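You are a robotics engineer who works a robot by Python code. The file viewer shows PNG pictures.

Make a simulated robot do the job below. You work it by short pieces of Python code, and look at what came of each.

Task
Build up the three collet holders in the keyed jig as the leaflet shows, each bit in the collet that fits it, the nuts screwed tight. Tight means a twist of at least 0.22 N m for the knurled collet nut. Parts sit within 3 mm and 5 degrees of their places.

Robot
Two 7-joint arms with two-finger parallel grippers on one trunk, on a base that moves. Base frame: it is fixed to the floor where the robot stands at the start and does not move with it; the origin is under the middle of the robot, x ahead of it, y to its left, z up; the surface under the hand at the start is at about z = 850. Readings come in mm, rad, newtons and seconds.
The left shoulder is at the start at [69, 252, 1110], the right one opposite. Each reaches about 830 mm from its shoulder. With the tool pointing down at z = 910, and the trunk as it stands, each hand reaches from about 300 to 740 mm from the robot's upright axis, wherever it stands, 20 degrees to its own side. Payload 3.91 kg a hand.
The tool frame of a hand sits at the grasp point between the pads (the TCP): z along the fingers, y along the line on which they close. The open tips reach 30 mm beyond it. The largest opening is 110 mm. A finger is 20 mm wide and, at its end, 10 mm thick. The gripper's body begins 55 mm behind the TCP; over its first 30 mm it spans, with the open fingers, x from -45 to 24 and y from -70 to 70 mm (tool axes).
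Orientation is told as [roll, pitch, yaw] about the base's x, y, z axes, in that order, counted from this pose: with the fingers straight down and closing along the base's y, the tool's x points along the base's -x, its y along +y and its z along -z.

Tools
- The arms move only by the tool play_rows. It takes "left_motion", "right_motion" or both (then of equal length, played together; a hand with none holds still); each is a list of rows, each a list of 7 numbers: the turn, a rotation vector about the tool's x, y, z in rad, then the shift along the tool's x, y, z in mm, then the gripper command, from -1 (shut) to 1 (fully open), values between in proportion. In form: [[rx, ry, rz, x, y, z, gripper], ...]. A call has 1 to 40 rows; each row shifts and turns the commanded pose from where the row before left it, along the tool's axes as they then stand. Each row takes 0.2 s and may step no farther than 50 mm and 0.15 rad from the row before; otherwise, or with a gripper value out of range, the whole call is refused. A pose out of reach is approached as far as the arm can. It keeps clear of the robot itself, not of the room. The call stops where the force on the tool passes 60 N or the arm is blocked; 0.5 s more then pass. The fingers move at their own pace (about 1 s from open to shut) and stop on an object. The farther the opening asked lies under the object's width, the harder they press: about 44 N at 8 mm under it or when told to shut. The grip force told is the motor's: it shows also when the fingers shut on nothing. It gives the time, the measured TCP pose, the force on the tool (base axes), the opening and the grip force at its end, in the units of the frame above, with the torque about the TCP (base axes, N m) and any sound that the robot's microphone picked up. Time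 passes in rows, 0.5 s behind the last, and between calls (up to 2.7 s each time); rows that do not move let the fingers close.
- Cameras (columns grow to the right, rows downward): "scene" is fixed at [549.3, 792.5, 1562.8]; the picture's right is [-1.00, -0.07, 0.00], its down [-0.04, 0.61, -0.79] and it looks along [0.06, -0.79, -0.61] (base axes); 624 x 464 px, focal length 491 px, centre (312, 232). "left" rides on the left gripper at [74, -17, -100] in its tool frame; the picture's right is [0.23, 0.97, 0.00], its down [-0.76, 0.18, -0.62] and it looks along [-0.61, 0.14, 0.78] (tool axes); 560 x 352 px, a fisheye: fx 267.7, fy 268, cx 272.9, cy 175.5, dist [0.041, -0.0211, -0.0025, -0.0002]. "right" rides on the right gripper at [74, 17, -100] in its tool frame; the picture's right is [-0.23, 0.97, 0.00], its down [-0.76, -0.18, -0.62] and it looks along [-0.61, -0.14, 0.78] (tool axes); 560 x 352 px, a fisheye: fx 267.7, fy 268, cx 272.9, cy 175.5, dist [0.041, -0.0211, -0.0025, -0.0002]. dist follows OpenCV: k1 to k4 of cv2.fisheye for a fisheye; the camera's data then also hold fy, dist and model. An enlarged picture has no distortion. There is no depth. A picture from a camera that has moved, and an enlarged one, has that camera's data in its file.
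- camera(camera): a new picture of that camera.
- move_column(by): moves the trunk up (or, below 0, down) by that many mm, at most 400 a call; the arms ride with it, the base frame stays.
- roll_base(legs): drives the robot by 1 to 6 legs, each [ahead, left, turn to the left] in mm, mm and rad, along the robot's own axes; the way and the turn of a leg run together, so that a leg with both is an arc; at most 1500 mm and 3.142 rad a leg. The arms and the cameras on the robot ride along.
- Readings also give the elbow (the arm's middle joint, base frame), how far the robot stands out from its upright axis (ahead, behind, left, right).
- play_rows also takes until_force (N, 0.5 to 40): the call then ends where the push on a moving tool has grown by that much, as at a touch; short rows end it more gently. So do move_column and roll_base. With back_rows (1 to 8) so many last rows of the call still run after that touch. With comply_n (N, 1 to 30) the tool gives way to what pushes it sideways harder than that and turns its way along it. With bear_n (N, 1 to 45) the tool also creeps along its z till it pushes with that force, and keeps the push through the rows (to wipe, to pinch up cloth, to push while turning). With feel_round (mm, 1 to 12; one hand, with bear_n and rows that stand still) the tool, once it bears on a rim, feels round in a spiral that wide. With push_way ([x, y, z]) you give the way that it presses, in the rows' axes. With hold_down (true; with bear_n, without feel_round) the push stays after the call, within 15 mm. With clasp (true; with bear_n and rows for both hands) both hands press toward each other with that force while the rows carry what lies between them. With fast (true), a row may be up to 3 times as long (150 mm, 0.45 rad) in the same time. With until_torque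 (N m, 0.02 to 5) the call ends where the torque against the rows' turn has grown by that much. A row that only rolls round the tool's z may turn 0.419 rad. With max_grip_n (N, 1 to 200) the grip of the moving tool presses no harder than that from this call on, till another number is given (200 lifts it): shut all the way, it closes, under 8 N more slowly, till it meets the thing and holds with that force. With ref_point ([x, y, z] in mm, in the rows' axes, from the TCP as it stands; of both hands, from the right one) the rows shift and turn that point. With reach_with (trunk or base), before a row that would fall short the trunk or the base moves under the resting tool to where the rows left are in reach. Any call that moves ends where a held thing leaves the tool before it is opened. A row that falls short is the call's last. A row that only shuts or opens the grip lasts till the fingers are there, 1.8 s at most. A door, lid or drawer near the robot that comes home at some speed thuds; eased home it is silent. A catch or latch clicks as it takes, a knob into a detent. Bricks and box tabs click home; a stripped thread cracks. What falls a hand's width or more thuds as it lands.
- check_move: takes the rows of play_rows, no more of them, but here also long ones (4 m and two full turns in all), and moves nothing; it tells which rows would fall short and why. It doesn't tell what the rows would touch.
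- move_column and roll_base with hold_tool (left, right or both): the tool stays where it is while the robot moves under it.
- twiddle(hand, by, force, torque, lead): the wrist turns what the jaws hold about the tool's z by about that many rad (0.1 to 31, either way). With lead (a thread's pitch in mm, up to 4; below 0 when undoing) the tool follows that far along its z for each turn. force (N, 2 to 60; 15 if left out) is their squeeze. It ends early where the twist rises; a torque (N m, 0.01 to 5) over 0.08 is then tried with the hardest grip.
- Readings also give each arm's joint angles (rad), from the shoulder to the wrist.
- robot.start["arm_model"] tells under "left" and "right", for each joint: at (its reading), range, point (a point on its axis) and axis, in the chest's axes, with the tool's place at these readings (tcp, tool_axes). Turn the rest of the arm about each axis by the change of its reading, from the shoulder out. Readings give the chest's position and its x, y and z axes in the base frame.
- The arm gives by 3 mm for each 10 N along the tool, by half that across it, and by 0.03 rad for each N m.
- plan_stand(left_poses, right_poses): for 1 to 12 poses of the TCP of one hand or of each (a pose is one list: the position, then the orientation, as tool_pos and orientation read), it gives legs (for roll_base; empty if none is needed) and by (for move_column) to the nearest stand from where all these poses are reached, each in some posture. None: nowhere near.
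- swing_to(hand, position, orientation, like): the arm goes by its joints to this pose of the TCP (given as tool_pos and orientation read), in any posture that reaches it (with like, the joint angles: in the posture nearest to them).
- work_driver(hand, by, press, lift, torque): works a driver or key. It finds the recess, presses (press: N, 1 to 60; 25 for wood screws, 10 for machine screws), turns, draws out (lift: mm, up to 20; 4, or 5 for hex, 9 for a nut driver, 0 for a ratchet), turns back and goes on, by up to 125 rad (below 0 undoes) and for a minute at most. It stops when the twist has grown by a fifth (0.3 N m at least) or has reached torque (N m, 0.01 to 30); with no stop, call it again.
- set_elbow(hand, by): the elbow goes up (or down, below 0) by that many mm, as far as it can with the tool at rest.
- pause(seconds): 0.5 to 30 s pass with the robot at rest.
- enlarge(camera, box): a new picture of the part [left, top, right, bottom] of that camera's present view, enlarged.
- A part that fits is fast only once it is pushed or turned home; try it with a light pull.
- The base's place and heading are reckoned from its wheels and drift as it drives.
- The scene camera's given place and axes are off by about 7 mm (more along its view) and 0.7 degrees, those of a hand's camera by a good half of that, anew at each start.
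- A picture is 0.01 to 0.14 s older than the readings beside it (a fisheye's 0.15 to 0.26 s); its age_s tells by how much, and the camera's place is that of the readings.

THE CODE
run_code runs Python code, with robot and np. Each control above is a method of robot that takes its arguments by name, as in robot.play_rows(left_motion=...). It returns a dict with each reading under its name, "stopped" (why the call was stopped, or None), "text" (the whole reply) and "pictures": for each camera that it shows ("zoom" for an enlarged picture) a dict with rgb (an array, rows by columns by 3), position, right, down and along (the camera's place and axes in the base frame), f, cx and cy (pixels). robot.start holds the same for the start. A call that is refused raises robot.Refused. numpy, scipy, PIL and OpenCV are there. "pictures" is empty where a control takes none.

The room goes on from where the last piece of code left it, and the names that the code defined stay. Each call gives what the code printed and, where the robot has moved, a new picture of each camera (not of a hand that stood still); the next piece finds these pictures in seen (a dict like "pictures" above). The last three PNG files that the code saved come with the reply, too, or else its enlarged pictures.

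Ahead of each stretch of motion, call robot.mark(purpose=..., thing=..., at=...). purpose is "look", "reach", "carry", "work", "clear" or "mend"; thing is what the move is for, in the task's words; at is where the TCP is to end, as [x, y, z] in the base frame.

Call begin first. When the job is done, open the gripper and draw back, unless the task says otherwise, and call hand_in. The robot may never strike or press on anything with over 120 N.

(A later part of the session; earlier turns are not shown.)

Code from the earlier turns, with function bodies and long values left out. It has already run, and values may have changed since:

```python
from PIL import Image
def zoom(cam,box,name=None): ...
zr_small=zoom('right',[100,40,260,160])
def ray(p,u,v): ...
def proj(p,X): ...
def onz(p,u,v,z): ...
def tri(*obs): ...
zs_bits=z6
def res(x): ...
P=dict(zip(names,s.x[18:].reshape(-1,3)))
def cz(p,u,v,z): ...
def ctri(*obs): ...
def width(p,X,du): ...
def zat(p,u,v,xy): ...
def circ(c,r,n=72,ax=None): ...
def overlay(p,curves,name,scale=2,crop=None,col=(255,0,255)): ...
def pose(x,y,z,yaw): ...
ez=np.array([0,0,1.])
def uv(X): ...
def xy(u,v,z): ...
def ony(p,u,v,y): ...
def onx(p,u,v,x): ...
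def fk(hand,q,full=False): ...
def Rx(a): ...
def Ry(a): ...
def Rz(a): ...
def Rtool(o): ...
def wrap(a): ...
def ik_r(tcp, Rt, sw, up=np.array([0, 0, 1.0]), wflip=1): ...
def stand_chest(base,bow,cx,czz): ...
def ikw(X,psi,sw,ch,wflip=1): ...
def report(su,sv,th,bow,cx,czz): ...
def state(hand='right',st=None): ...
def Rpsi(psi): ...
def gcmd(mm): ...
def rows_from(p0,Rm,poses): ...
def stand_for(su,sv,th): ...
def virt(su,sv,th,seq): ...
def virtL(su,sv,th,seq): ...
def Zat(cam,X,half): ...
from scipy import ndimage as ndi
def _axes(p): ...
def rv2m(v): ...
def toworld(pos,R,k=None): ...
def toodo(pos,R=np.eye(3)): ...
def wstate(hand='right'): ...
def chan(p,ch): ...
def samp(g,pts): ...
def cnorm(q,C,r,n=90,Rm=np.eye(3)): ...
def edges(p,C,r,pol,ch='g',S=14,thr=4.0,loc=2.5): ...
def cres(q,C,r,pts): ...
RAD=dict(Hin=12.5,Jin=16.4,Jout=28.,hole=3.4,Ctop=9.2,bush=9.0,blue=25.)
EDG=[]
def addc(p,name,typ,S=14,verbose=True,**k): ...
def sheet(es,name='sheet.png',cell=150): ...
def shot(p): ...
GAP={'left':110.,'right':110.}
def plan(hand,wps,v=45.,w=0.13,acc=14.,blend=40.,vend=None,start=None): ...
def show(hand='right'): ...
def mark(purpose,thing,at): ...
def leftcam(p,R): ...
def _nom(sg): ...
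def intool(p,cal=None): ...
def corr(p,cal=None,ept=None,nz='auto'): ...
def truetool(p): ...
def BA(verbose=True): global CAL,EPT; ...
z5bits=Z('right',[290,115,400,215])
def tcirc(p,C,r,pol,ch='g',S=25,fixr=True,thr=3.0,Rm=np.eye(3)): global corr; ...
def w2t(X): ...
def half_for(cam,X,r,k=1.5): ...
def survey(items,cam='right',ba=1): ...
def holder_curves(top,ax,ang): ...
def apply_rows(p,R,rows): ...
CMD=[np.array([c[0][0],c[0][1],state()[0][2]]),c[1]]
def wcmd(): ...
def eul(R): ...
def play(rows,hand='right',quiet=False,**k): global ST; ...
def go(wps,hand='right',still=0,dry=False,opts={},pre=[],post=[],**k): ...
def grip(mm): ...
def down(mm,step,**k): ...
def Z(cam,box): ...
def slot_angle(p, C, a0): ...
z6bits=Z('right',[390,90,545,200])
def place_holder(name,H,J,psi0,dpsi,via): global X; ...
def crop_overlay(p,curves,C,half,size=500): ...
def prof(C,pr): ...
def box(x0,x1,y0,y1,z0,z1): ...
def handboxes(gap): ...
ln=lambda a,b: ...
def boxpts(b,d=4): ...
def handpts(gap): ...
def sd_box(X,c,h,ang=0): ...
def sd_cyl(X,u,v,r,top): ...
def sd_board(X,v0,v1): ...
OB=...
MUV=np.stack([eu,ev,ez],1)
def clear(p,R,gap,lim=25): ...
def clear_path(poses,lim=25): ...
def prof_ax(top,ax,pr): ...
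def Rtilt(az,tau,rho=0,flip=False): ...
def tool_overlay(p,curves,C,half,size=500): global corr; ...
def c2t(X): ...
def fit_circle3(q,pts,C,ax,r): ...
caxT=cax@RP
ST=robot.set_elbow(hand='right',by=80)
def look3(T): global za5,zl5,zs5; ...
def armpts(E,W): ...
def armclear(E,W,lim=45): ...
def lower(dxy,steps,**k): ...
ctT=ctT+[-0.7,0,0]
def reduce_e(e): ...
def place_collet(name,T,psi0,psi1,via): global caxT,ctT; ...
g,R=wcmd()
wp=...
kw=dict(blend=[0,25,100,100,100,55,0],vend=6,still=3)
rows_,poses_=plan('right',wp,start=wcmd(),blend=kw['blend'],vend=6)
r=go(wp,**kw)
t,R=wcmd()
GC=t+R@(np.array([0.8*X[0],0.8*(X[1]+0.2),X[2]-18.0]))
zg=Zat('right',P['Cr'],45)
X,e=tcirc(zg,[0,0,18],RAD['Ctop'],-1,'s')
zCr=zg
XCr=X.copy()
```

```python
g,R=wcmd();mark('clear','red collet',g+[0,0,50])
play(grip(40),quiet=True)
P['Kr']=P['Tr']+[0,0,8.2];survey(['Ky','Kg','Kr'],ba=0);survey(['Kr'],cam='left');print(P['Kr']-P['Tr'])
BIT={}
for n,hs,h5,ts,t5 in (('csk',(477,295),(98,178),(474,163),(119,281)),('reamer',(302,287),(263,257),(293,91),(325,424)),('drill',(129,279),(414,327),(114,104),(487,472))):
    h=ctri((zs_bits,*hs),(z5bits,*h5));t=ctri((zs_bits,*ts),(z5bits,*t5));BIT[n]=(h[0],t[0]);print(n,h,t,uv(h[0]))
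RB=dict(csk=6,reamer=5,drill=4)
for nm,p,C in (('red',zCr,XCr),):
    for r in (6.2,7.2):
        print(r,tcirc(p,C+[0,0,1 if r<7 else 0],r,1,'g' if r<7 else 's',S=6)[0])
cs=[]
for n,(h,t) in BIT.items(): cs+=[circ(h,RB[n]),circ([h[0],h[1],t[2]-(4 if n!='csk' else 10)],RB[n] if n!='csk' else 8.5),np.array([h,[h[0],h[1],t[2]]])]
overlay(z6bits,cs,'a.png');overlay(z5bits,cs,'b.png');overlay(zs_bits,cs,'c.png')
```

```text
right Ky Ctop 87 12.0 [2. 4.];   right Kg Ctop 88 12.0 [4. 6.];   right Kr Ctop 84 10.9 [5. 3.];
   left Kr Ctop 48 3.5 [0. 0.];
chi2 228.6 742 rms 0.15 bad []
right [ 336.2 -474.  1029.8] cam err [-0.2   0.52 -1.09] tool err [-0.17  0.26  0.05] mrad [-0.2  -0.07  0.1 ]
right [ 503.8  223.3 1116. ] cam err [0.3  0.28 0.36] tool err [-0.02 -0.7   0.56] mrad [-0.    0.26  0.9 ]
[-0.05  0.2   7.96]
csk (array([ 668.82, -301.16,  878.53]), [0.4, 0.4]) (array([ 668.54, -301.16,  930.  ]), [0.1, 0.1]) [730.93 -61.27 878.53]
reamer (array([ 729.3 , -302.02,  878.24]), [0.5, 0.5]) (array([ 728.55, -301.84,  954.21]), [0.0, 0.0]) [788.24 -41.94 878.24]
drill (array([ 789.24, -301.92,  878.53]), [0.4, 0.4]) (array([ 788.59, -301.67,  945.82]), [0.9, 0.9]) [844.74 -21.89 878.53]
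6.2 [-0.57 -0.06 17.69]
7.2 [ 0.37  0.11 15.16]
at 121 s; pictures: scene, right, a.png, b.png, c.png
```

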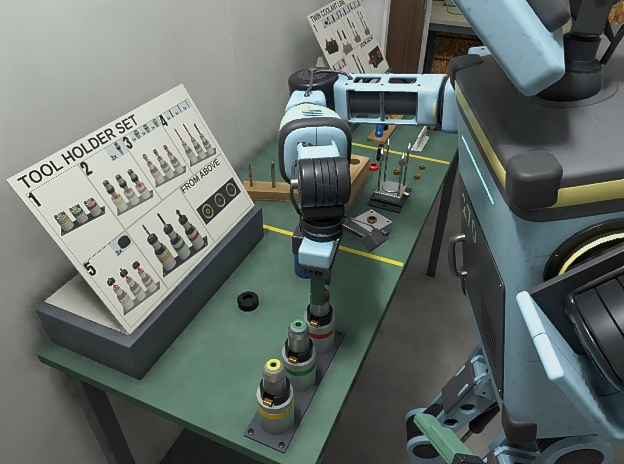

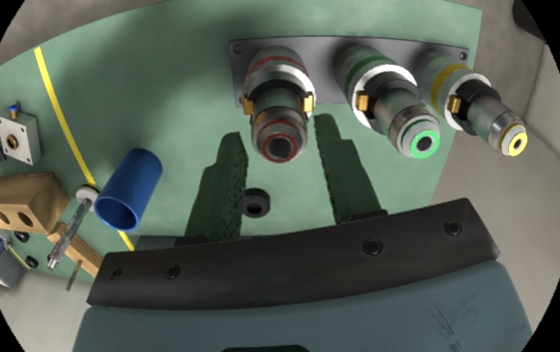

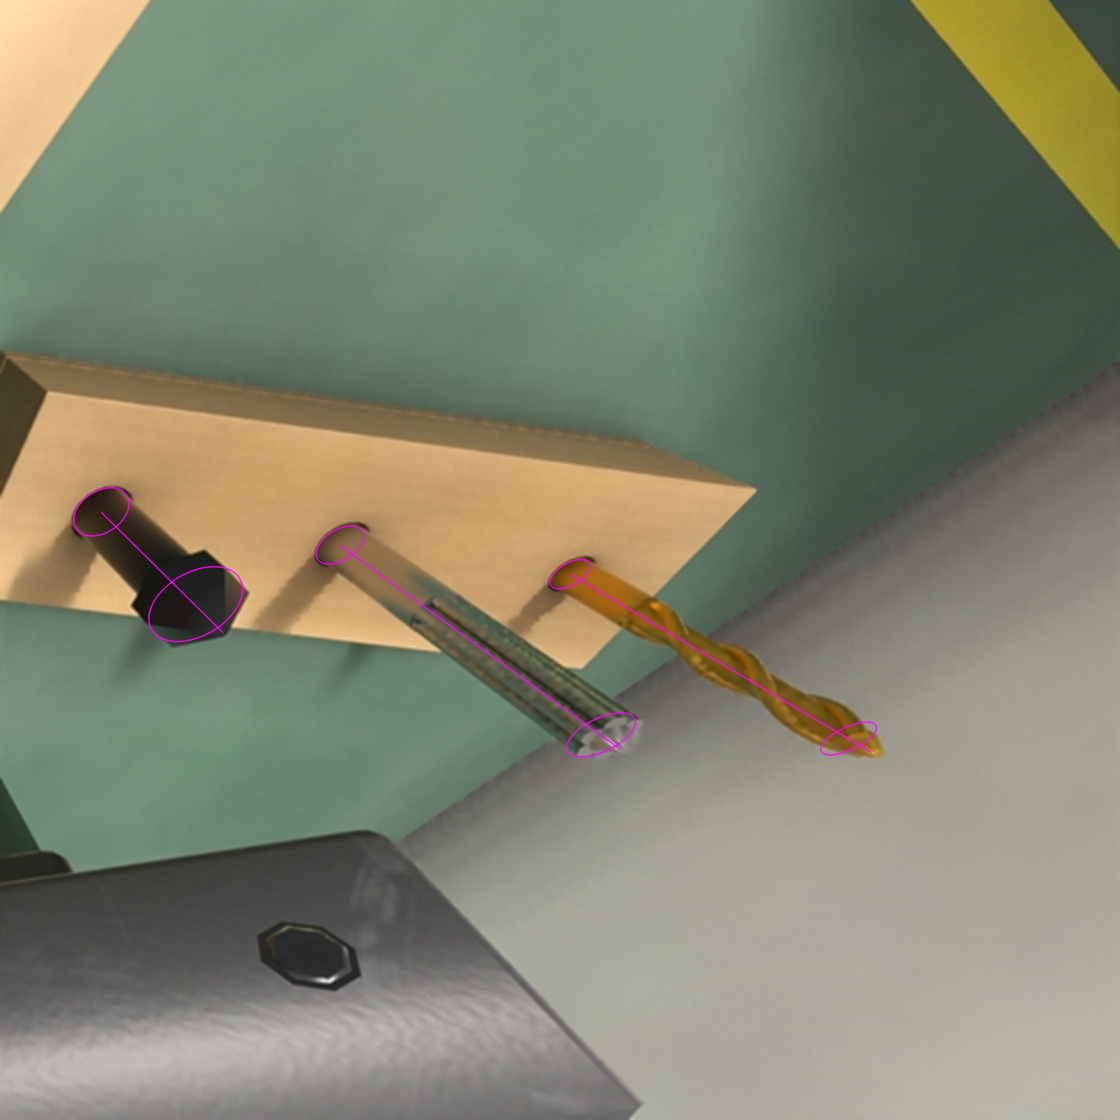

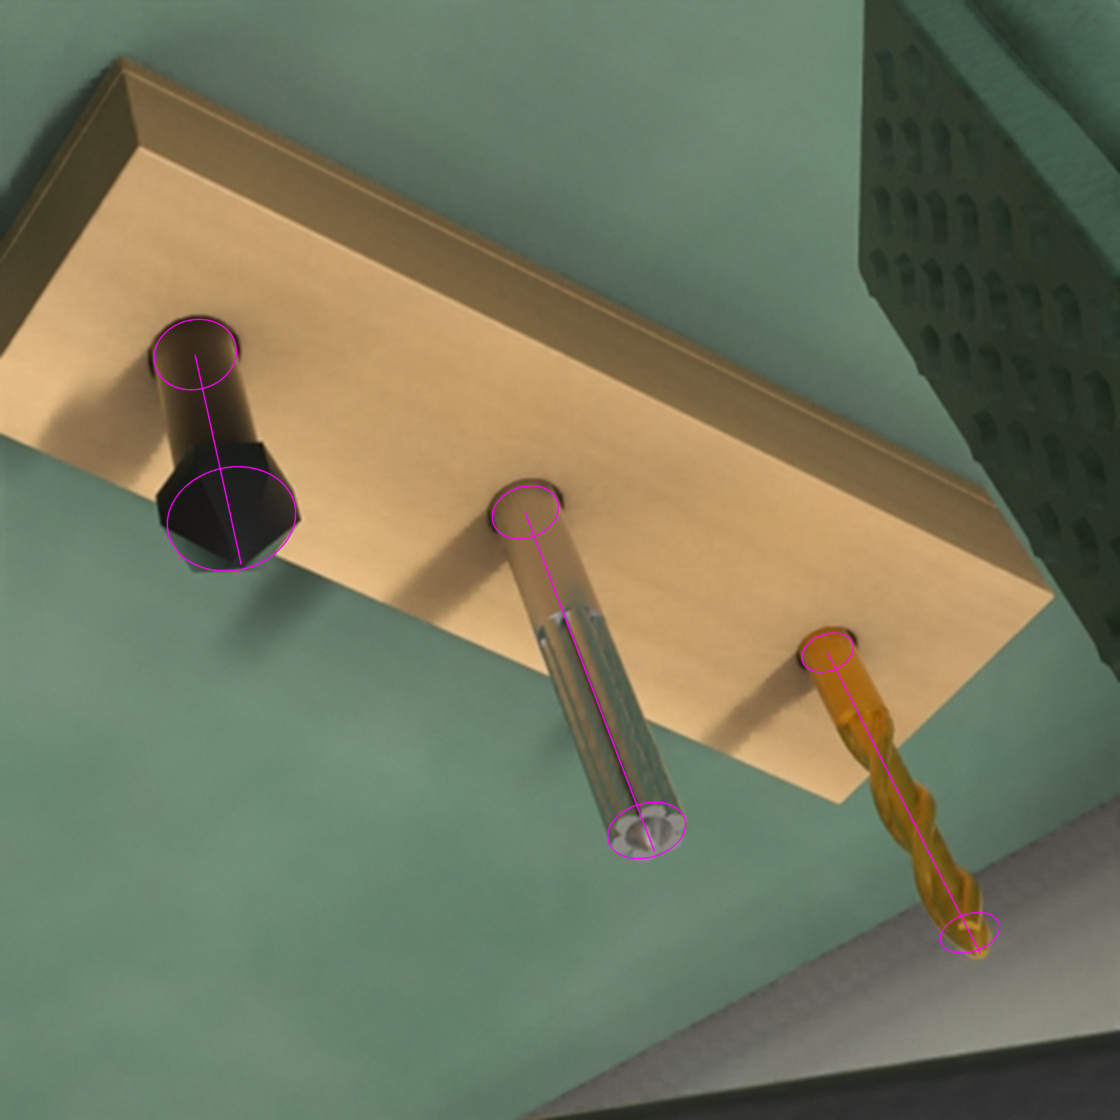

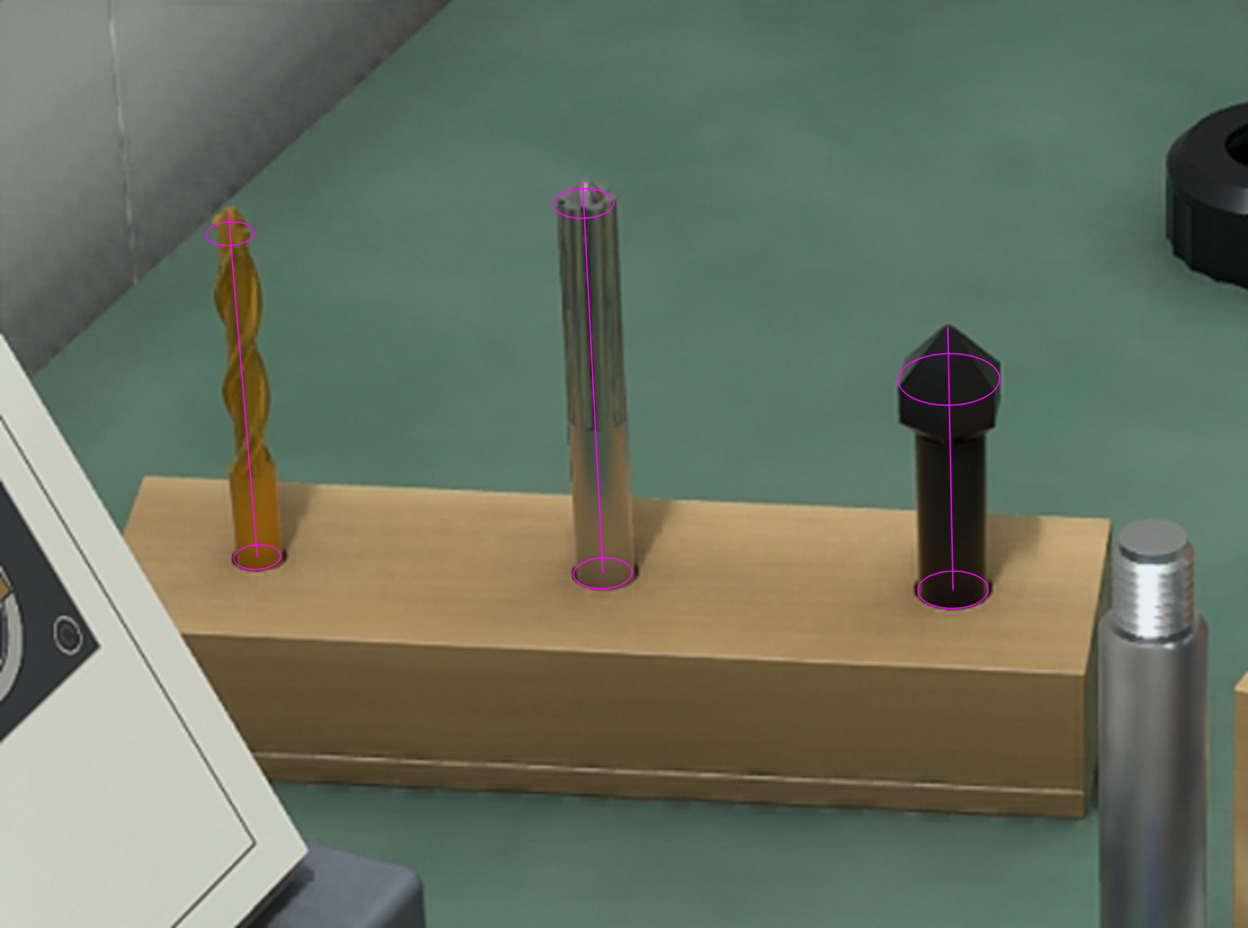

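```python
def bit_axis(p,q,B,T,r,lo,hi,S=3.0):
    """silhouette midline of a shank from B toward T; returns pixel midpoints. q: camera"""
    a=(T-B)/np.linalg.norm(T-B);hs=np.linspace(lo,hi,14);c=proj(q,B+hs[:,None]*a);d=c[-1]-c[0];d/=np.linalg.norm(d);N=np.array([d[1],-d[0]])
    v=np.cross(a,B-q['position']);v/=np.linalg.norm(v);w=np.abs((proj(q,B+hs[:,None]*a+r*v)-c)@N);k=w/r
    im=ndi.gaussian_filter(p['rgb'].astype(np.float32),(0.8,0.8,0));offs=np.arange(-S,S+.01,0.05)
    def gr(sg):
        A=c[None]+((offs[:,None]*k[None]+sg*w[None]))[...,None]*N
        return np.sqrt(sum((samp(im[...,i],A+N)-samp(im[...,i],A-N))**2 for i in range(3))).clip(0,40).mean(1)
    gl,gp=gr(-1),gr(1);i=(np.sqrt(ndi.maximum_filter1d(gl,5))+np.sqrt(ndi.maximum_filter1d(gp,5))).argmax()
    def pk(g_):
        s=slice(max(0,i-9),i+10);w_=np.maximum(g_[s]-0.7*g_[s].max(),0);return (offs[s]*w_).sum()/w_.sum()
    ol,op=pk(gl),pk(gp);sgn=np.sign((proj(q,B+v)[0]-proj(q,B)[0])@N)
    return dict(off=(ol+op)/2,v=v*sgn,dw=op-ol,g=(float(gl.max().round()),float(gp.max().round())),h=(lo+hi)/2)
def reach_bit(n,label,psi,via,lift=55):
    global zg
    g,R=wcmd();h,t=BIT[n];c=(h+t)/2;GB=np.array([c[0],c[1],925.]);hov=np.array([c[0],c[1],t[2]+42])
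    wp=[(g+[0,0,lift],R,GAP['right'])]+[(v,None) for v in via]+[(hov+[0,0,70],Rpsi(psi),34),(hov,Rpsi(psi),34)]
    kw=dict(blend=[0,25]+[100]*len(via)+[40,0],vend=6,still=3)
    rows_,poses_=plan('right',wp,start=wcmd(),blend=kw['blend'],vend=6);print(len(rows_),clear_path(poses_,40))
    mark('reach',label,GB);r=go(wp,**kw);assert r and not r['stopped']
    zg=Zat('right',c,55);hT,tT=c2t(h),c2t(t)
    print(bit_axis(zg,intool(zg),hT,tT,RB[n],5,16))
    Image.fromarray(tool_overlay(zg,[circ(hT,RB[n]),np.array([hT,tT])],(hT+tT)/2,35,700)).save('a.png')
reach_bit('drill','twist drill',-20,[xy(660,110,1078)])
```

```text
20 {'finger-Tg': (38.4, 0), 'finger-Tr': (10.7, 0)}
t 125.5 stop None | pos [ 789.01 -300.02  987.8 ] uv [843.88 -20.17] psi -19.7 tilt [-0.29 -0.17] | F [0.0, -0.8, -0.9] T [0.02, 0.01, -0.02] gap 33.9 0.1 
  q [1.62, 1.059, -1.492, 1.096, 1.524, -1.473, 0.763] elbow [ 555. -117. 1210.] chest [256.3, 222.9, 1243.7]
  >> left_mean force: [-0.24, 0.16, -0.25]
  >> right_mean force: [0.22, 0.05, 0.03]
  >> right joints allow a turn about the tool's z of: [2.094, -3.665]
  meas-cmd [ 0.1   1.78 -0.02] [-0.29 -0.17  0.26]
  err [ 0.09  1.78 -0.02] 23 rows
{'off': np.float64(-1.288314151639596), 'v': array([-0.2 ,  0.98, -0.01]), 'dw': np.float64(-0.061296090807518855), 'g': (40.0, 27.0), 'h': 10.5}
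at 126 s; pictures: scene, right, a.png
```

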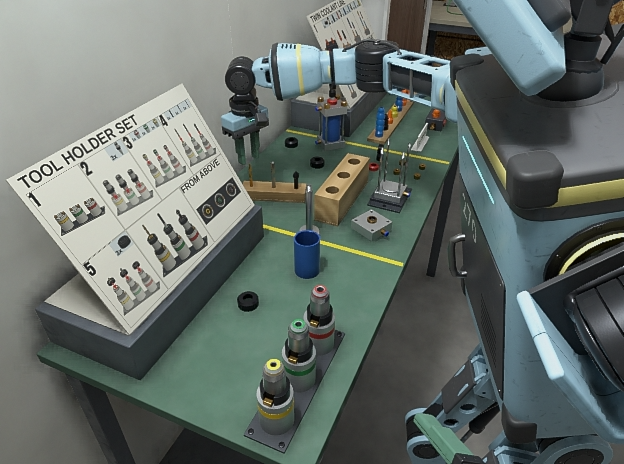

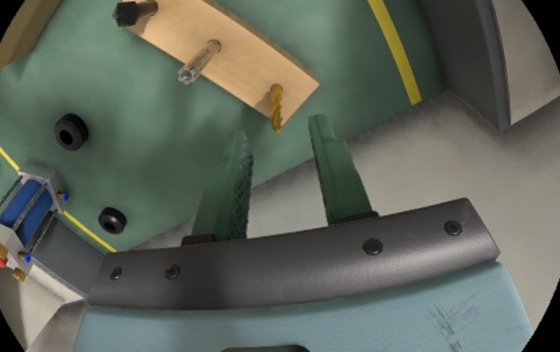

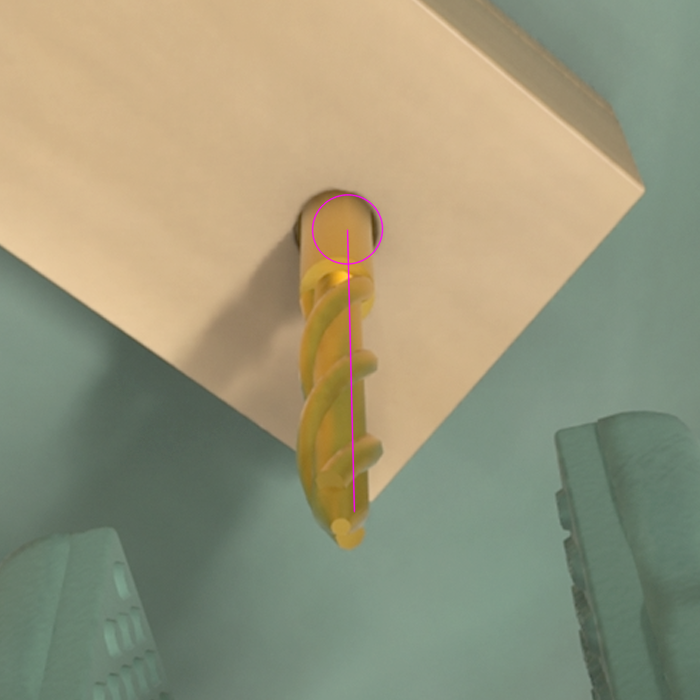

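```python
z10a=Zat('right',P['N2'],30);z10b=Zat('right',P['N3'],28);z10c=Z('right',[0,150,140,290]);z10d=Zat('right',BIT['csk'][1],25)
def grip_bit(n,dx,dy,z=925.):
    global zg
    t,R=wcmd();GB=t+R@[dx,dy,t[2]-z]
    r=go([(GB+[0,0,(t[2]-z)*0.7],R),(GB,R)],v=14,acc=6,vend=3,blend=8)
    h,tp_=BIT[n];zg=Zat('right',(h+tp_)/2,65);hT,tT=(h-GB)@R+[dx,dy,0],(tp_-GB)@R+[dx,dy,0]
    m=bit_axis(zg,intool(zg),hT,tT,RB[n],3,14);print(m);assert abs(m['off'])<1.6
    play(([[0,0,0,0,float(m['off']*0.8),0,gcmd(24)]] if abs(m['off'])>0.6 else [])+grip(0))
    z2=Zat('right',(h+tp_)/2,65);print(bit_axis(z2,intool(z2),hT,tT,RB[n],3,10))
    Image.fromarray(np.hstack([tool_overlay(p,[circ(hT,RB[n]),np.array([hT,tT])],(hT+tT)/2,35,600) for p in (zg,z2)])).save('a.png')
grip_bit('drill',0.2,-1.0)
```

```text
t 127.4 stop None | pos [ 788.22 -302.02  924.1 ] uv [843.8  -22.32] psi -19.7 tilt [-0.17 -0.17] | F [-0.5, 0.5, -0.2] T [0.02, 0.0, 0.03] gap 33.9 0.1 
  q [1.494, 1.016, -1.485, 1.023, 1.52, -1.349, 0.731] elbow [ 552. -107. 1185.] chest [256.3, 222.9, 1243.7]
  >> right joints allow a turn about the tool's z of: [2.269, -3.665]
  meas-cmd [ 0.09  0.42 -0.9 ] [-0.17 -0.17  0.26]
  err [ 0.09  0.42 -0.9 ] 8 rows
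{'off': np.float64(0.3142467397916425), 'v': array([-0.19,  0.98, -0.01]), 'dw': np.float64(0.15058920541659612), 'g': (40.0, 23.0), 'h': 8.5}
t 128.2 stop None | pos [ 788.32 -301.92  924.1 ] uv [843.86 -22.2 ] psi -19.7 tilt [-0.17 -0.17] | F [-0.1, 0.0, -0.2] T [-0.02, -0.01, 0.02] gap 6.7 43.8 
  q [1.494, 1.018, -1.485, 1.023, 1.522, -1.349, 0.731] elbow [ 552. -107. 1185.] chest [256.4, 222.9, 1243.7]
  >> left_mean force: [0.19, 0.03, -0.14]
  >> right_mean force: [0.12, -0.27, -0.08]
  >> right joints allow a turn about the tool's z of: [2.269, -3.665]
  meas-cmd [ 0.19  0.52 -0.9 ] [-0.17 -0.17  0.26]
{'off': np.float64(-1.6027288199374814), 'v': array([-0.19,  0.98, -0.01]), 'dw': np.float64(-0.30510646322673285), 'g': (36.0, 24.0), 'h': 6.5}
at 128 s; pictures: scene, right, a.png
```

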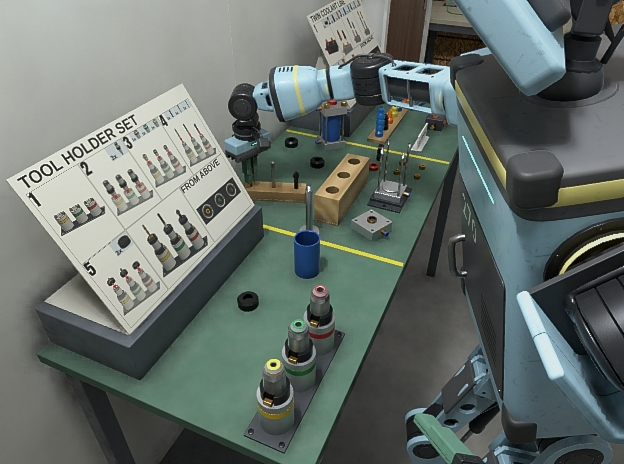

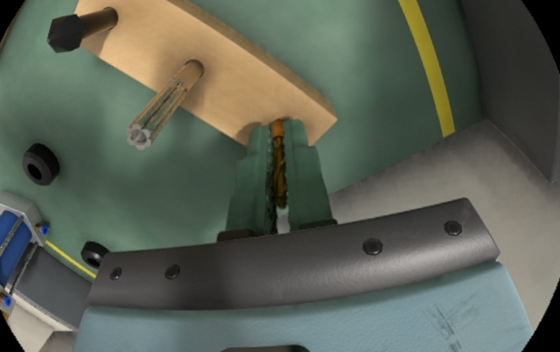

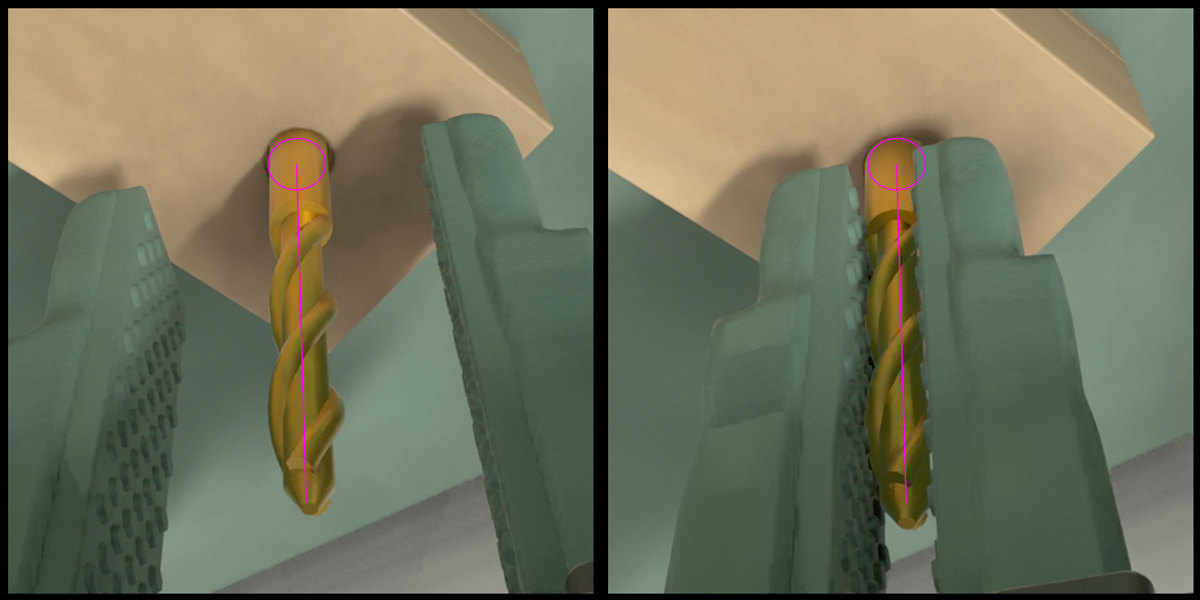

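```python
def carry_bit(n,label,K,psi1,via,L):
    g,R=wcmd();Rg=Rpsi(psi1);hov=P[K]+[0.8,0,L+9]
    mark('carry',label,hov-[0,0,44])
    wp=[(g+[0,0,110],R)]+[(v,None) for v in via]+[(hov+[0,0,40],Rg),(hov,Rg)]
    kw=dict(blend=[0,55]+[100]*len(via)+[28,0],vend=5,acc=9,still=4)
    rows_,poses_=plan('right',wp,start=wcmd(),blend=kw['blend'],vend=5,acc=9);print(len(rows_),clear_path([(p,R,10) for p,R,_ in poses_],50))
    B=np.array([p-[0,0,L] for p,_,_ in poses_])@MUV;print('bit end',{k:round(float(f(B[4:]).min())) for k,f in OB.items() if f(B[4:]).min()<45})
    r=go(wp,**kw);assert r and not r['stopped']
def measure_bit(n,K,L,segs=((2,14),(18,32))):
    global zb1,zb2,zb3
    t,R=wcmd();B=t+R@[0,0,L];T=t.copy()
    zb1=Zat('scene',B+[0,0,10],26);zb2=Zat('left',B+[0,0,10],28);zb3=Zat('right',B,36)
    survey(['Ky','Kg','Kr'],cam='left',ba=0);survey([k for k in ('Ky','Kg','Kr')],ba=1)
    A=[];b=[]
    for p in (zb1,zb2,zb3):
        for lo,hi in (segs if p is not zb3 else segs[:1]):
            m=bit_axis(p,corr(p),B,T,RB[n],lo,hi,S=3.5);print(p['cam'],round(m['off'],2),m['v'],round(m['dw'],2),m['g'])
            if abs(m['dw'])<0.5: A.append([*m['v'][:2],*(m['v'][:2]*m['h']/30)]);b.append(m['off'])
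    A=np.array(A+[[0,0,.1,0],[0,0,0,.1]]);x=np.linalg.lstsq(A,np.array(b+[0,0]),rcond=None)[0];print('res',A@x-np.array(b+[0,0]))
    B2=B+[x[0],x[1],0];ax=np.array([x[2]/30,x[3]/30,0])-R[:,2]
    tp,tR=truetool(zb3);B2[2]+=tp[2]-t[2]
    print('end - collet',B2-P[K],'lean deg',np.degrees(ax[:2]),'true-cmd',tp-t,'in tool',(B2-tp)@tR)
    cs=prof_ax(B2,ax,[(0,RB[n]),(30,RB[n])])+[circ(P[K],9.7),circ(P[K]-[0,0,1],RB[n]+.2)]
    Image.fromarray(np.hstack([crop_overlay(p,cs,B2+[0,0,5],28) for p in (zb1,zb2,zb3)])).save('a.png')
    return B2,ax
LB=70.6
carry_bit('drill','twist drill','Ky',10,[xy(700,70,1100),xy(540,380,1112)],LB)
B2,ax=measure_bit('drill','Ky',LB)
```

```text
25 {'finger-bitrack': (22.6, 0)}
bit end {'Ty': 17}
t 134.1 stop None | pos [ 629.98  357.85 1072.3 ] uv [474.87 547.2 ] psi 9.9 tilt [0.11 0.  ] | F [0.7, 0.1, -0.8] T [-0.03, 0.02, 0.02] gap 6.7 43.5 
  q [1.803, -0.093, -1.515, 1.477, 1.576, -1.623, 1.777] elbow [ 559.  247. 1245.] chest [256.6, 222.9, 1243.3]
  >> left_mean force: [-0.07, 0.09, -0.15]
  >> right_mean force: [0.05, -0.11, 0.06]
  >> right joints allow a turn about the tool's z of: [1.222, -4.712]
  meas-cmd [-2.39  1.36 -0.11] [ 0.11  0.   -0.12]
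  err [-2.4   1.35 -0.11] 29 rows
   left Ky Ctop 90 12.0 [-1. -1.];   left Kg Ctop 90 7.6 [0. 0.];   left Kr Ctop 86 10.4 [-2. -1.];
   right Ky Ctop 76 10.3 [14. -2.];   right Kg Ctop 86 9.6 [14. -2.];   right Kr Ctop 90 12.0 [ 8. -4.];
chi2 266.1 769 rms 0.22 bad [(139, 'Kr', array([-1., -3.]))]
right [ 503.8  223.3 1116. ] cam err [0.36 0.27 0.14] tool err [ 0.04 -0.71  0.34] mrad [0.03 0.22 0.27]
right [ 560.7  383.  1171.3] cam err [ 0.03  0.92 -0.4 ] tool err [1.5  0.47 0.69] mrad [-0.14  0.68  0.41]
scene -2.3 [ 0.98  0.2  -0.  ] 0.01 (36.0, 29.0)
scene -2.35 [ 0.98  0.2  -0.  ] 0.03 (10.0, 14.0)
left -1.35 [ 0.71  0.7  -0.  ] 0.04 (28.0, 31.0)
left -1.57 [ 0.71  0.7  -0.  ] -0.03 (37.0, 39.0)
right -0.34 [ 0.33  0.94 -0.  ] 0.26 (33.0, 40.0)
res [ 0.01 -0.01 -0.02  0.01  0.01 -0.   -0.04]
end - collet [-2.05  0.45  8.33] lean deg [-0.08 -0.81] true-cmd [-2.45  0.5  -0.68] in tool [ 0.08 -0.14 70.6 ]
at 134 s; pictures: scene, right, sheet.png, a.png
```

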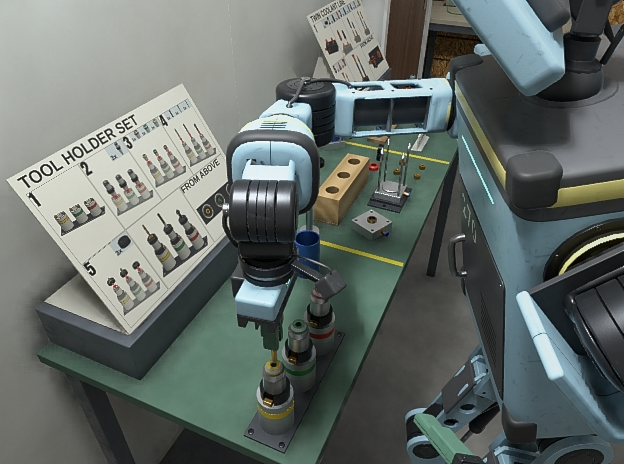

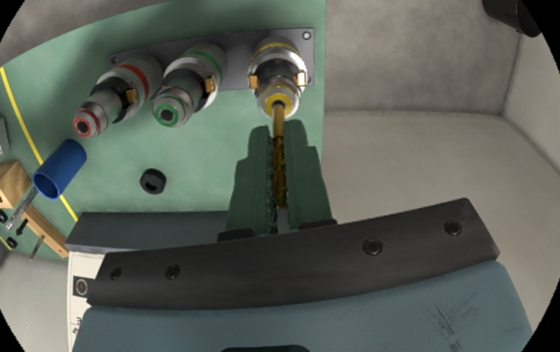

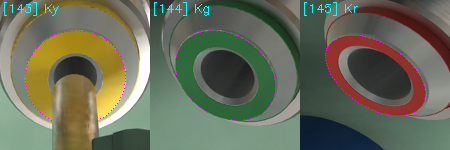

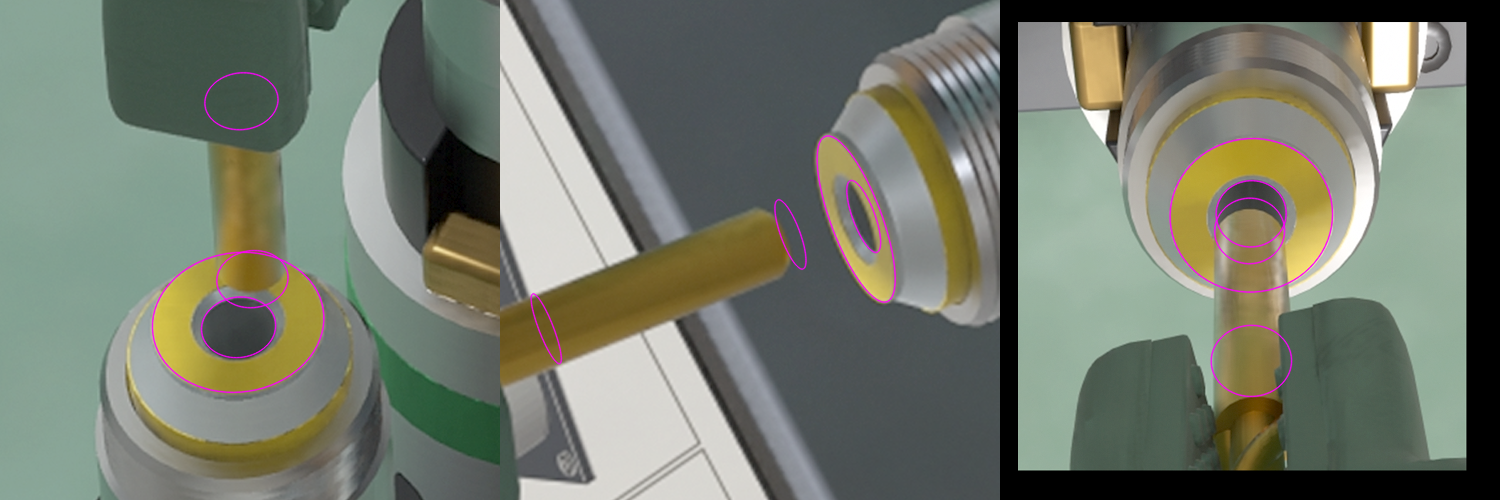

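```python
del EDG[139]
LB=69.3
def nudge(d,n=2,still=3):
    Rm=wcmd()[1];return play([[0,0,0,*map(float,Rm.T@np.array(d)/n),gcmd(GAP['right'])]]*n+grip(GAP['right'])*still)
nudge([1.6,-0.35,-6.5])
B2,ax=measure_bit('drill','Ky',LB,segs=((3,12),(12,20)))
```

```text
t 135.2 stop None | pos [ 632.13  357.41 1064.8 ] uv [477.04 547.5 ] psi 9.9 tilt [0.11 0.  ] | F [-0.6, 0.0, -1.3] T [0.01, 0.0, -0.02] gap 6.7 43.9 
  q [1.792, -0.093, -1.524, 1.471, 1.566, -1.614, 1.77] elbow [ 559.  246. 1240.] chest [256.6, 222.9, 1243.3]
  >> left_mean force: [-0.32, -0.38, -0.05]
  >> right_mean force: [0.02, 0.24, -0.25]
  >> right joints allow a turn about the tool's z of: [1.222, -4.712]
  meas-cmd [-1.89  1.22 -1.11] [ 0.11  0.   -0.12]
   left Ky Ctop 79 10.4 [-1.  0.];   left Kg Ctop 90 7.3 [0. 0.];   left Kr Ctop 83 9.9 [-1.  0.];
   right Ky Ctop 76 10.3 [19. -6.];   right Kg Ctop 86 9.3 [21. -4.];   right Kr Ctop 89 12.0 [20. -2.];
chi2 221.5 793 rms 0.12 bad []
right [ 560.7  383.  1171.3] cam err [-0.15  0.84 -0.48] tool err [1.32 0.39 0.61] mrad [-0.36  0.71  0.58]
right [ 563.2  383.7 1164. ] cam err [ 0.23  1.45 -0.83] tool err [ 1.04 -0.13  0.56] mrad [ 0.41  0.42 -1.05]
scene -1.45 [ 0.98  0.2  -0.  ] 0.07 (31.0, 28.0)
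scene -1.48 [ 0.98  0.2  -0.  ] -0.01 (31.0, 38.0)
left -0.69 [ 0.71  0.7  -0.  ] 0.09 (27.0, 30.0)
left -0.71 [ 0.71  0.7  -0.  ] -0.02 (27.0, 36.0)
right 0.06 [ 0.34  0.94 -0.  ] 0.05 (23.0, 34.0)
res [-0.    0.   -0.    0.   -0.   -0.01 -0.  ]
end - collet [0.14 0.19 2.78] lean deg [-0.13 -0.08] true-cmd [-1.76  0.88 -1.03] in tool [-0.09 -0.4  69.3 ]
at 135 s; pictures: scene, right, sheet.png, a.png
```

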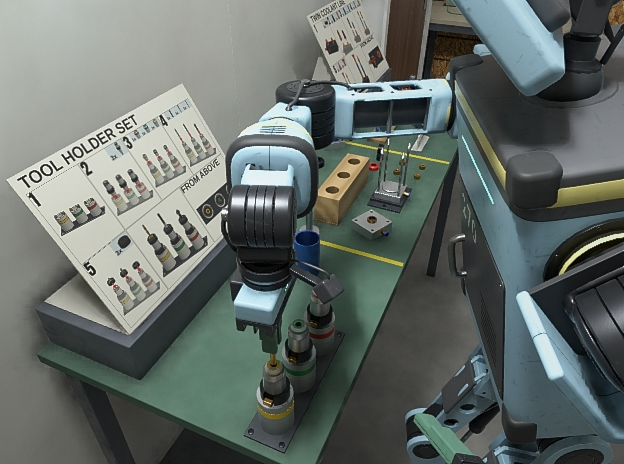

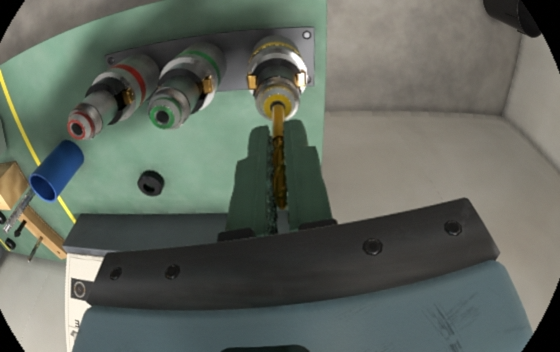

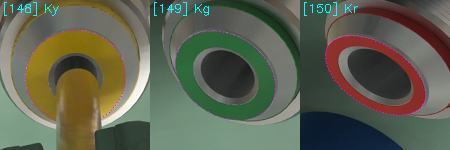

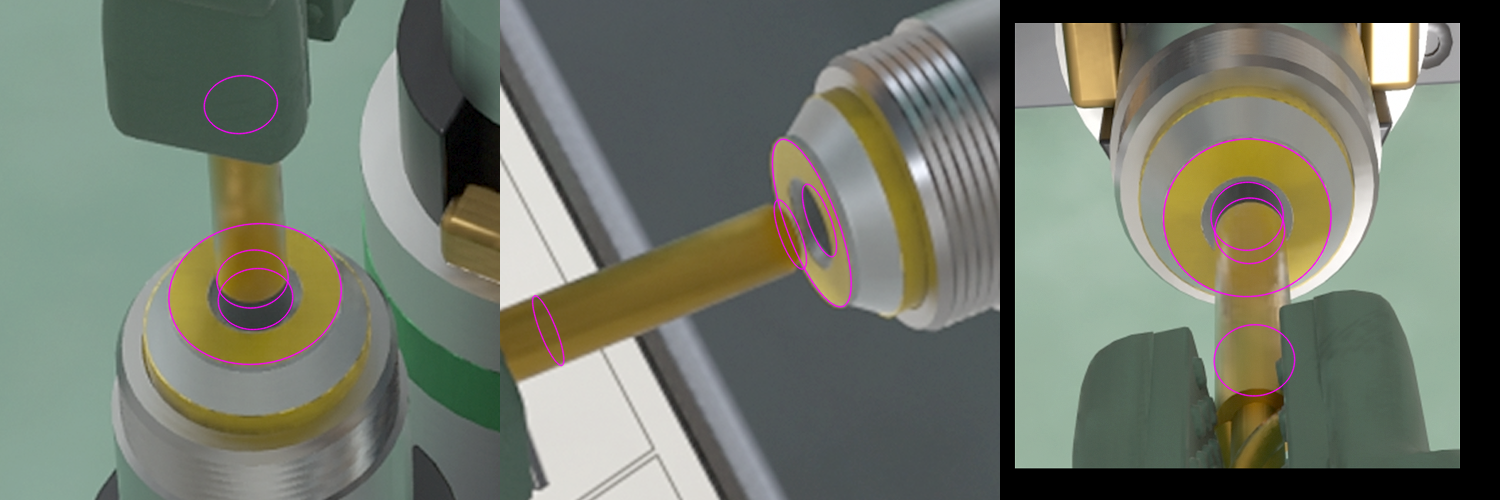

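```python
def insert_bit(n,K,L,dxy=(0,0)):
    lower(dxy,[2,2.5,3]+[4.5]*5+[3,2.5]+[2]*6,until_force=8)
    zb2=Zat('left',P[K]+[0,0,25],40);o=survey([k for k in ('Ky','Kg','Kr') if k!=K]);tp,_=truetool(list(o.values())[0])
    print('depth',P[K][2]-(tp[2]-L),'tips above collet',tp[2]-30-P[K][2],tp-P[K]);Image.fromarray(zb2['rgb']).save('a.png')
insert_bit('drill','Ky',LB,(-0.1,-0.15))
```

```text
t 138.6 stop stopped in row 15 (right hand): the force on the tool changed by as much as was asked; the commanded pose now lies on the row's line, as far along as the tool got | pos [ 632.67  356.7  1027.8 ] uv [477.79 547.01] psi 9.9 tilt [0.11 0.  ] | F [-0.6, -0.6, -0.4] T [0.01, 0.0, 0.0] gap 6.7 43.9 
  q [1.744, -0.089, -1.581, 1.473, 1.522, -1.557, 1.768] elbow [ 562.  242. 1221.] chest [256.6, 222.9, 1243.3]
  >> right joints allow a turn about the tool's z of: [1.222, -4.712]
  >> stopped in row 15 (right hand): the force on the tool changed by as much as was asked; the commanded pose now lies on the row's line, as far along as the tool got
  meas-cmd [-1.29  0.67  0.  ] [ 0.11  0.   -0.12]
   right Kg Ctop 89 9.5 [  3. -15.];   right Kr Ctop 90 12.0 [  2. -12.];
chi2 225.9 808 rms 0.12 bad []
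right [ 563.2  383.7 1164. ] cam err [ 0.14  1.42 -0.79] tool err [ 0.95 -0.16  0.6 ] mrad [ 0.45  0.38 -1.01]
right [ 562.5  382.  1127.5] cam err [-0.87  0.43 -0.66] tool err [ 0.84  0.13 -0.32] mrad [-0.34  0.2  -0.27]
depth 33.94806840272838 tips above collet 5.351931597271573 [ 0.2  -0.13 35.35]
at 139 s; pictures: scene, right, sheet.png, a.png
```

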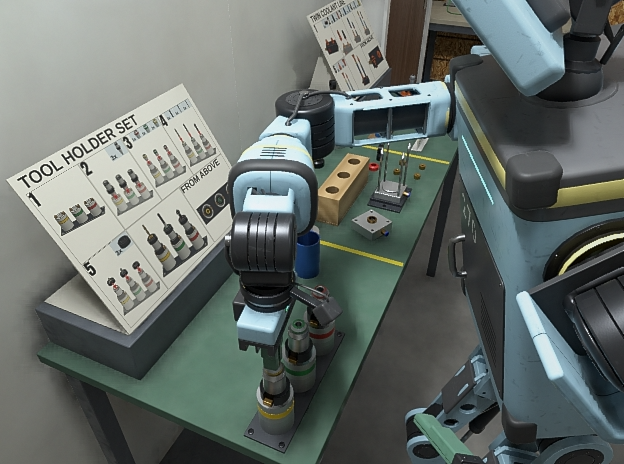

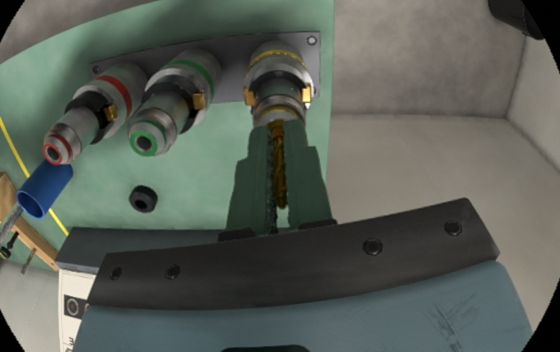

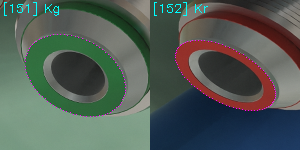

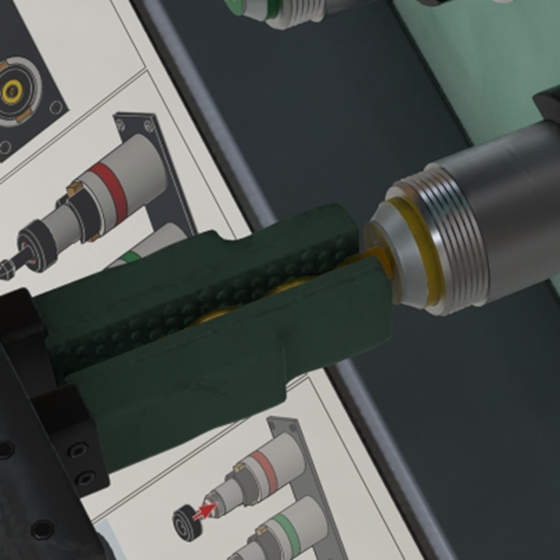

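```python
def add_bit_ob(K,top,r): OB['bit'+K]=lambda X:sd_cyl(X,*uv(P[K])[:2],r,top)
mark('clear','twist drill',wcmd()[0]+[0,0,90]);play(grip(34),quiet=True);add_bit_ob('Ky',1053,4)
reach_bit('reamer','reamer',-20,[xy(640,130,1105)],lift=95)
```

```text
24 {'finger-Ty': (22.1, 0), 'finger-bitKy': (12.6, 0), 'body-bitKy': (38.7, 0)}
t 144.8 stop None | pos [ 729.71 -301.08  995.3 ] uv [788.32 -40.92] psi -19.8 tilt [-0.34  0.06] | F [0.1, 0.2, -0.8] T [-0.02, -0.01, 0.01] gap 33.8 0.2 
  q [1.595, 1.267, -1.473, 1.419, 1.522, -1.477, 0.878] elbow [ 507. -174. 1216.] chest [256.7, 222.9, 1243.2]
  >> left_mean force: [-0.07, 0.15, 0.12]
  >> right_mean force: [0.11, -0.03, 0.24]
  >> right joints allow a turn about the tool's z of: [2.094, -3.84]
  meas-cmd [ 0.79  0.84 -0.91] [-0.34  0.06  0.22]
  err [ 0.78  0.85 -0.91] 27 rows
{'off': np.float64(-0.19180686916303002), 'v': array([-0.2 ,  0.98, -0.01]), 'dw': np.float64(-0.11724597663159508), 'g': (34.0, 16.0), 'h': 10.5}
at 145 s; pictures: scene, right, a.png
```

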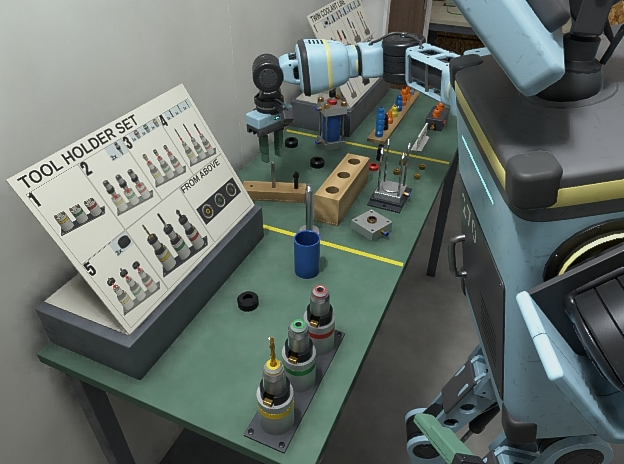

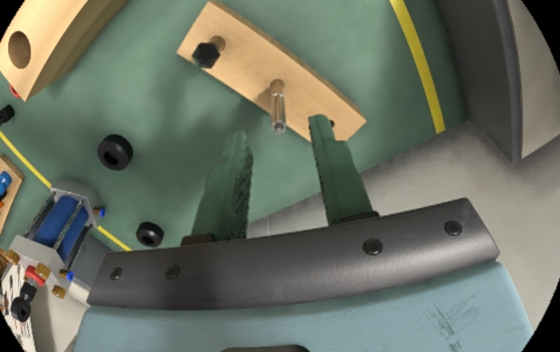

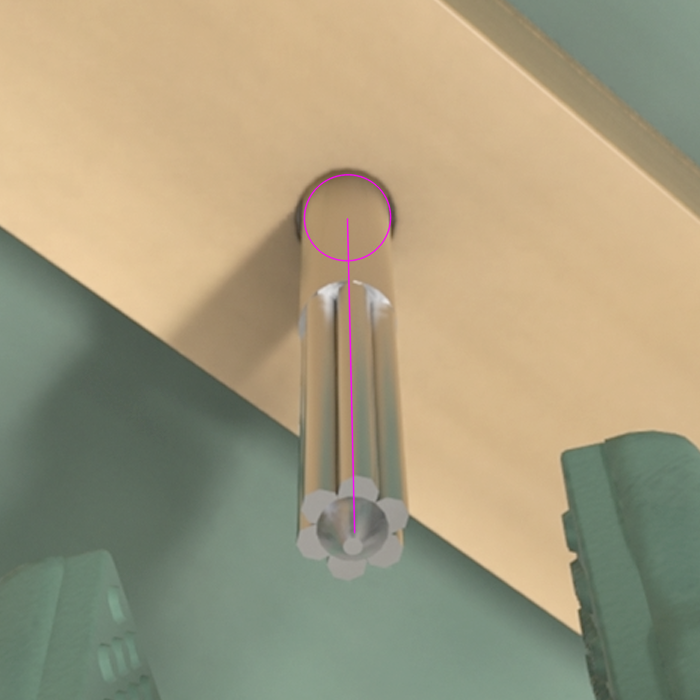

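```python
z11a=Zat('right',P['N2'],30);z11b=Zat('right',P['N3'],28);z11c=Z('right',[5,170,175,330]);z11d=Zat('right',BIT['csk'][1],25)
grip_bit('reamer',0.0,0.0,z=926.)
assert 7<ST['right_finger_gap']<11
LB=70.3
carry_bit('reamer','reamer','Kg',10,[xy(670,70,1100),xy(545,320,1112)],LB-2)
B2,ax=measure_bit('reamer','Kg',LB,segs=((3,12),(12,20)))
```

```text
t 146.9 stop None | pos [ 730.31 -301.28  925.4 ] uv [788.95 -40.91] psi -20.0 tilt [-0.23 -0.11] | F [0.6, -0.1, 0.0] T [0.02, 0.03, 0.01] gap 33.8 0.0 
  q [1.461, 1.222, -1.496, 1.349, 1.508, -1.318, 0.859] elbow [ 518. -163. 1195.] chest [256.8, 222.9, 1243.2]
  >> right joints allow a turn about the tool's z of: [2.094, -3.84]
  meas-cmd [ 1.39  0.64 -0.6 ] [-0.23 -0.11  0.05]
  err [ 1.39  0.65 -0.6 ] 9 rows
{'off': np.float64(-0.2727804763904606), 'v': array([-0.19,  0.98, -0.01]), 'dw': np.float64(0.22132462358888183), 'g': (33.0, 23.0), 'h': 8.5}
t 147.7 stop None | pos [ 731.02 -303.18  926.  ] uv [790.25 -42.46] psi -19.9 tilt [0.06 0.29] | F [0.2, -1.0, 0.8] T [-0.03, -0.02, -0.02] gap 8.8 44.1 
  q [1.459, 1.222, -1.492, 1.344, 1.517, -1.319, 0.852] elbow [ 518. -163. 1195.] chest [256.6, 223.0, 1243.3]
  >> left_mean force: [0.01, 0.17, -0.21]
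  >> right_mean force: [-0.03, -0.07, 0.39]
  >> right joints allow a turn about the tool's z of: [2.094, -3.84]
  meas-cmd [ 2.09 -1.26  0.  ] [0.06 0.29 0.1 ]
{'off': np.float64(-1.6941516299900825), 'v': array([-0.19,  0.98, -0.01]), 'dw': np.float64(0.2864991342937828), 'g': (26.0, 25.0), 'h': 6.5}
23 {'finger-bitrack': (23.4, 0)}
bit end {'Tg': 17}
t 153.2 stop None | pos [ 603.63  277.28 1068.  ] uv [476.86 462.46] psi 10.2 tilt [-0.11  0.06] | F [0.9, -0.1, -0.1] T [-0.02, 0.02, 0.03] gap 8.8 43.8 
  q [1.789, 0.141, -1.508, 1.822, 1.585, -1.635, 1.885] elbow [ 593.  177. 1241.] chest [256.7, 222.9, 1243.3]
  >> left_mean force: [-0.25, 0.09, 0.12]
  >> right_mean force: [0.27, 0.01, -0.9]
  >> right joints allow a turn about the tool's z of: [1.047, -4.887]
  meas-cmd [-1.53  0.53 -2.06] [-0.11  0.06  0.24]
  err [-1.54  0.52 -2.06] 27 rows
   left Ky Ctop 67 11.3 [0. 0.];   left Kg Ctop 81 6.7 [0. 0.];   left Kr Ctop 80 9.6 [0. 1.];
   right Ky Ctop 70 10.5 [-2.  2.];   right Kg Ctop 70 7.2 [ 3. -3.];   right Kr Ctop 86 12.0 [ 3. -3.];
chi2 282.1 835 rms 0.19 bad [(157, 'Kg', array([-0.4,  2. ]))]
right [ 562.5  382.  1127.5] cam err [-0.93  0.49 -0.69] tool err [ 0.78  0.18 -0.36] mrad [-0.43  0.2  -0.13]
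right [ 534.   304.3 1168.5] cam err [ 0.09  0.55 -0.55] tool err [ 1.02 -1.33  0.02] mrad [0.59 0.42 2.63]
scene -1.79 [ 0.99  0.12 -0.  ] -0.02 (31.0, 26.0)
scene -1.84 [ 0.99  0.12 -0.  ] -0.05 (40.0, 35.0)
left -1.03 [ 0.82  0.57 -0.  ] 0.17 (21.0, 14.0)
left -0.98 [ 0.82  0.57 -0.  ] 0.08 (32.0, 31.0)
right 0.49 [ 0.35  0.94 -0.  ] 0.39 (28.0, 32.0)
res [-0.05 -0.01  0.08  0.01 -0.05 -0.   -0.01]
end - collet [-1.12  1.33  6.12] lean deg [-0.03 -0.21] true-cmd [-1.68  1.67 -0.88] in tool [ 0.33 -0.3  70.3 ]
at 153 s; pictures: scene, right, sheet.png, a.png
```

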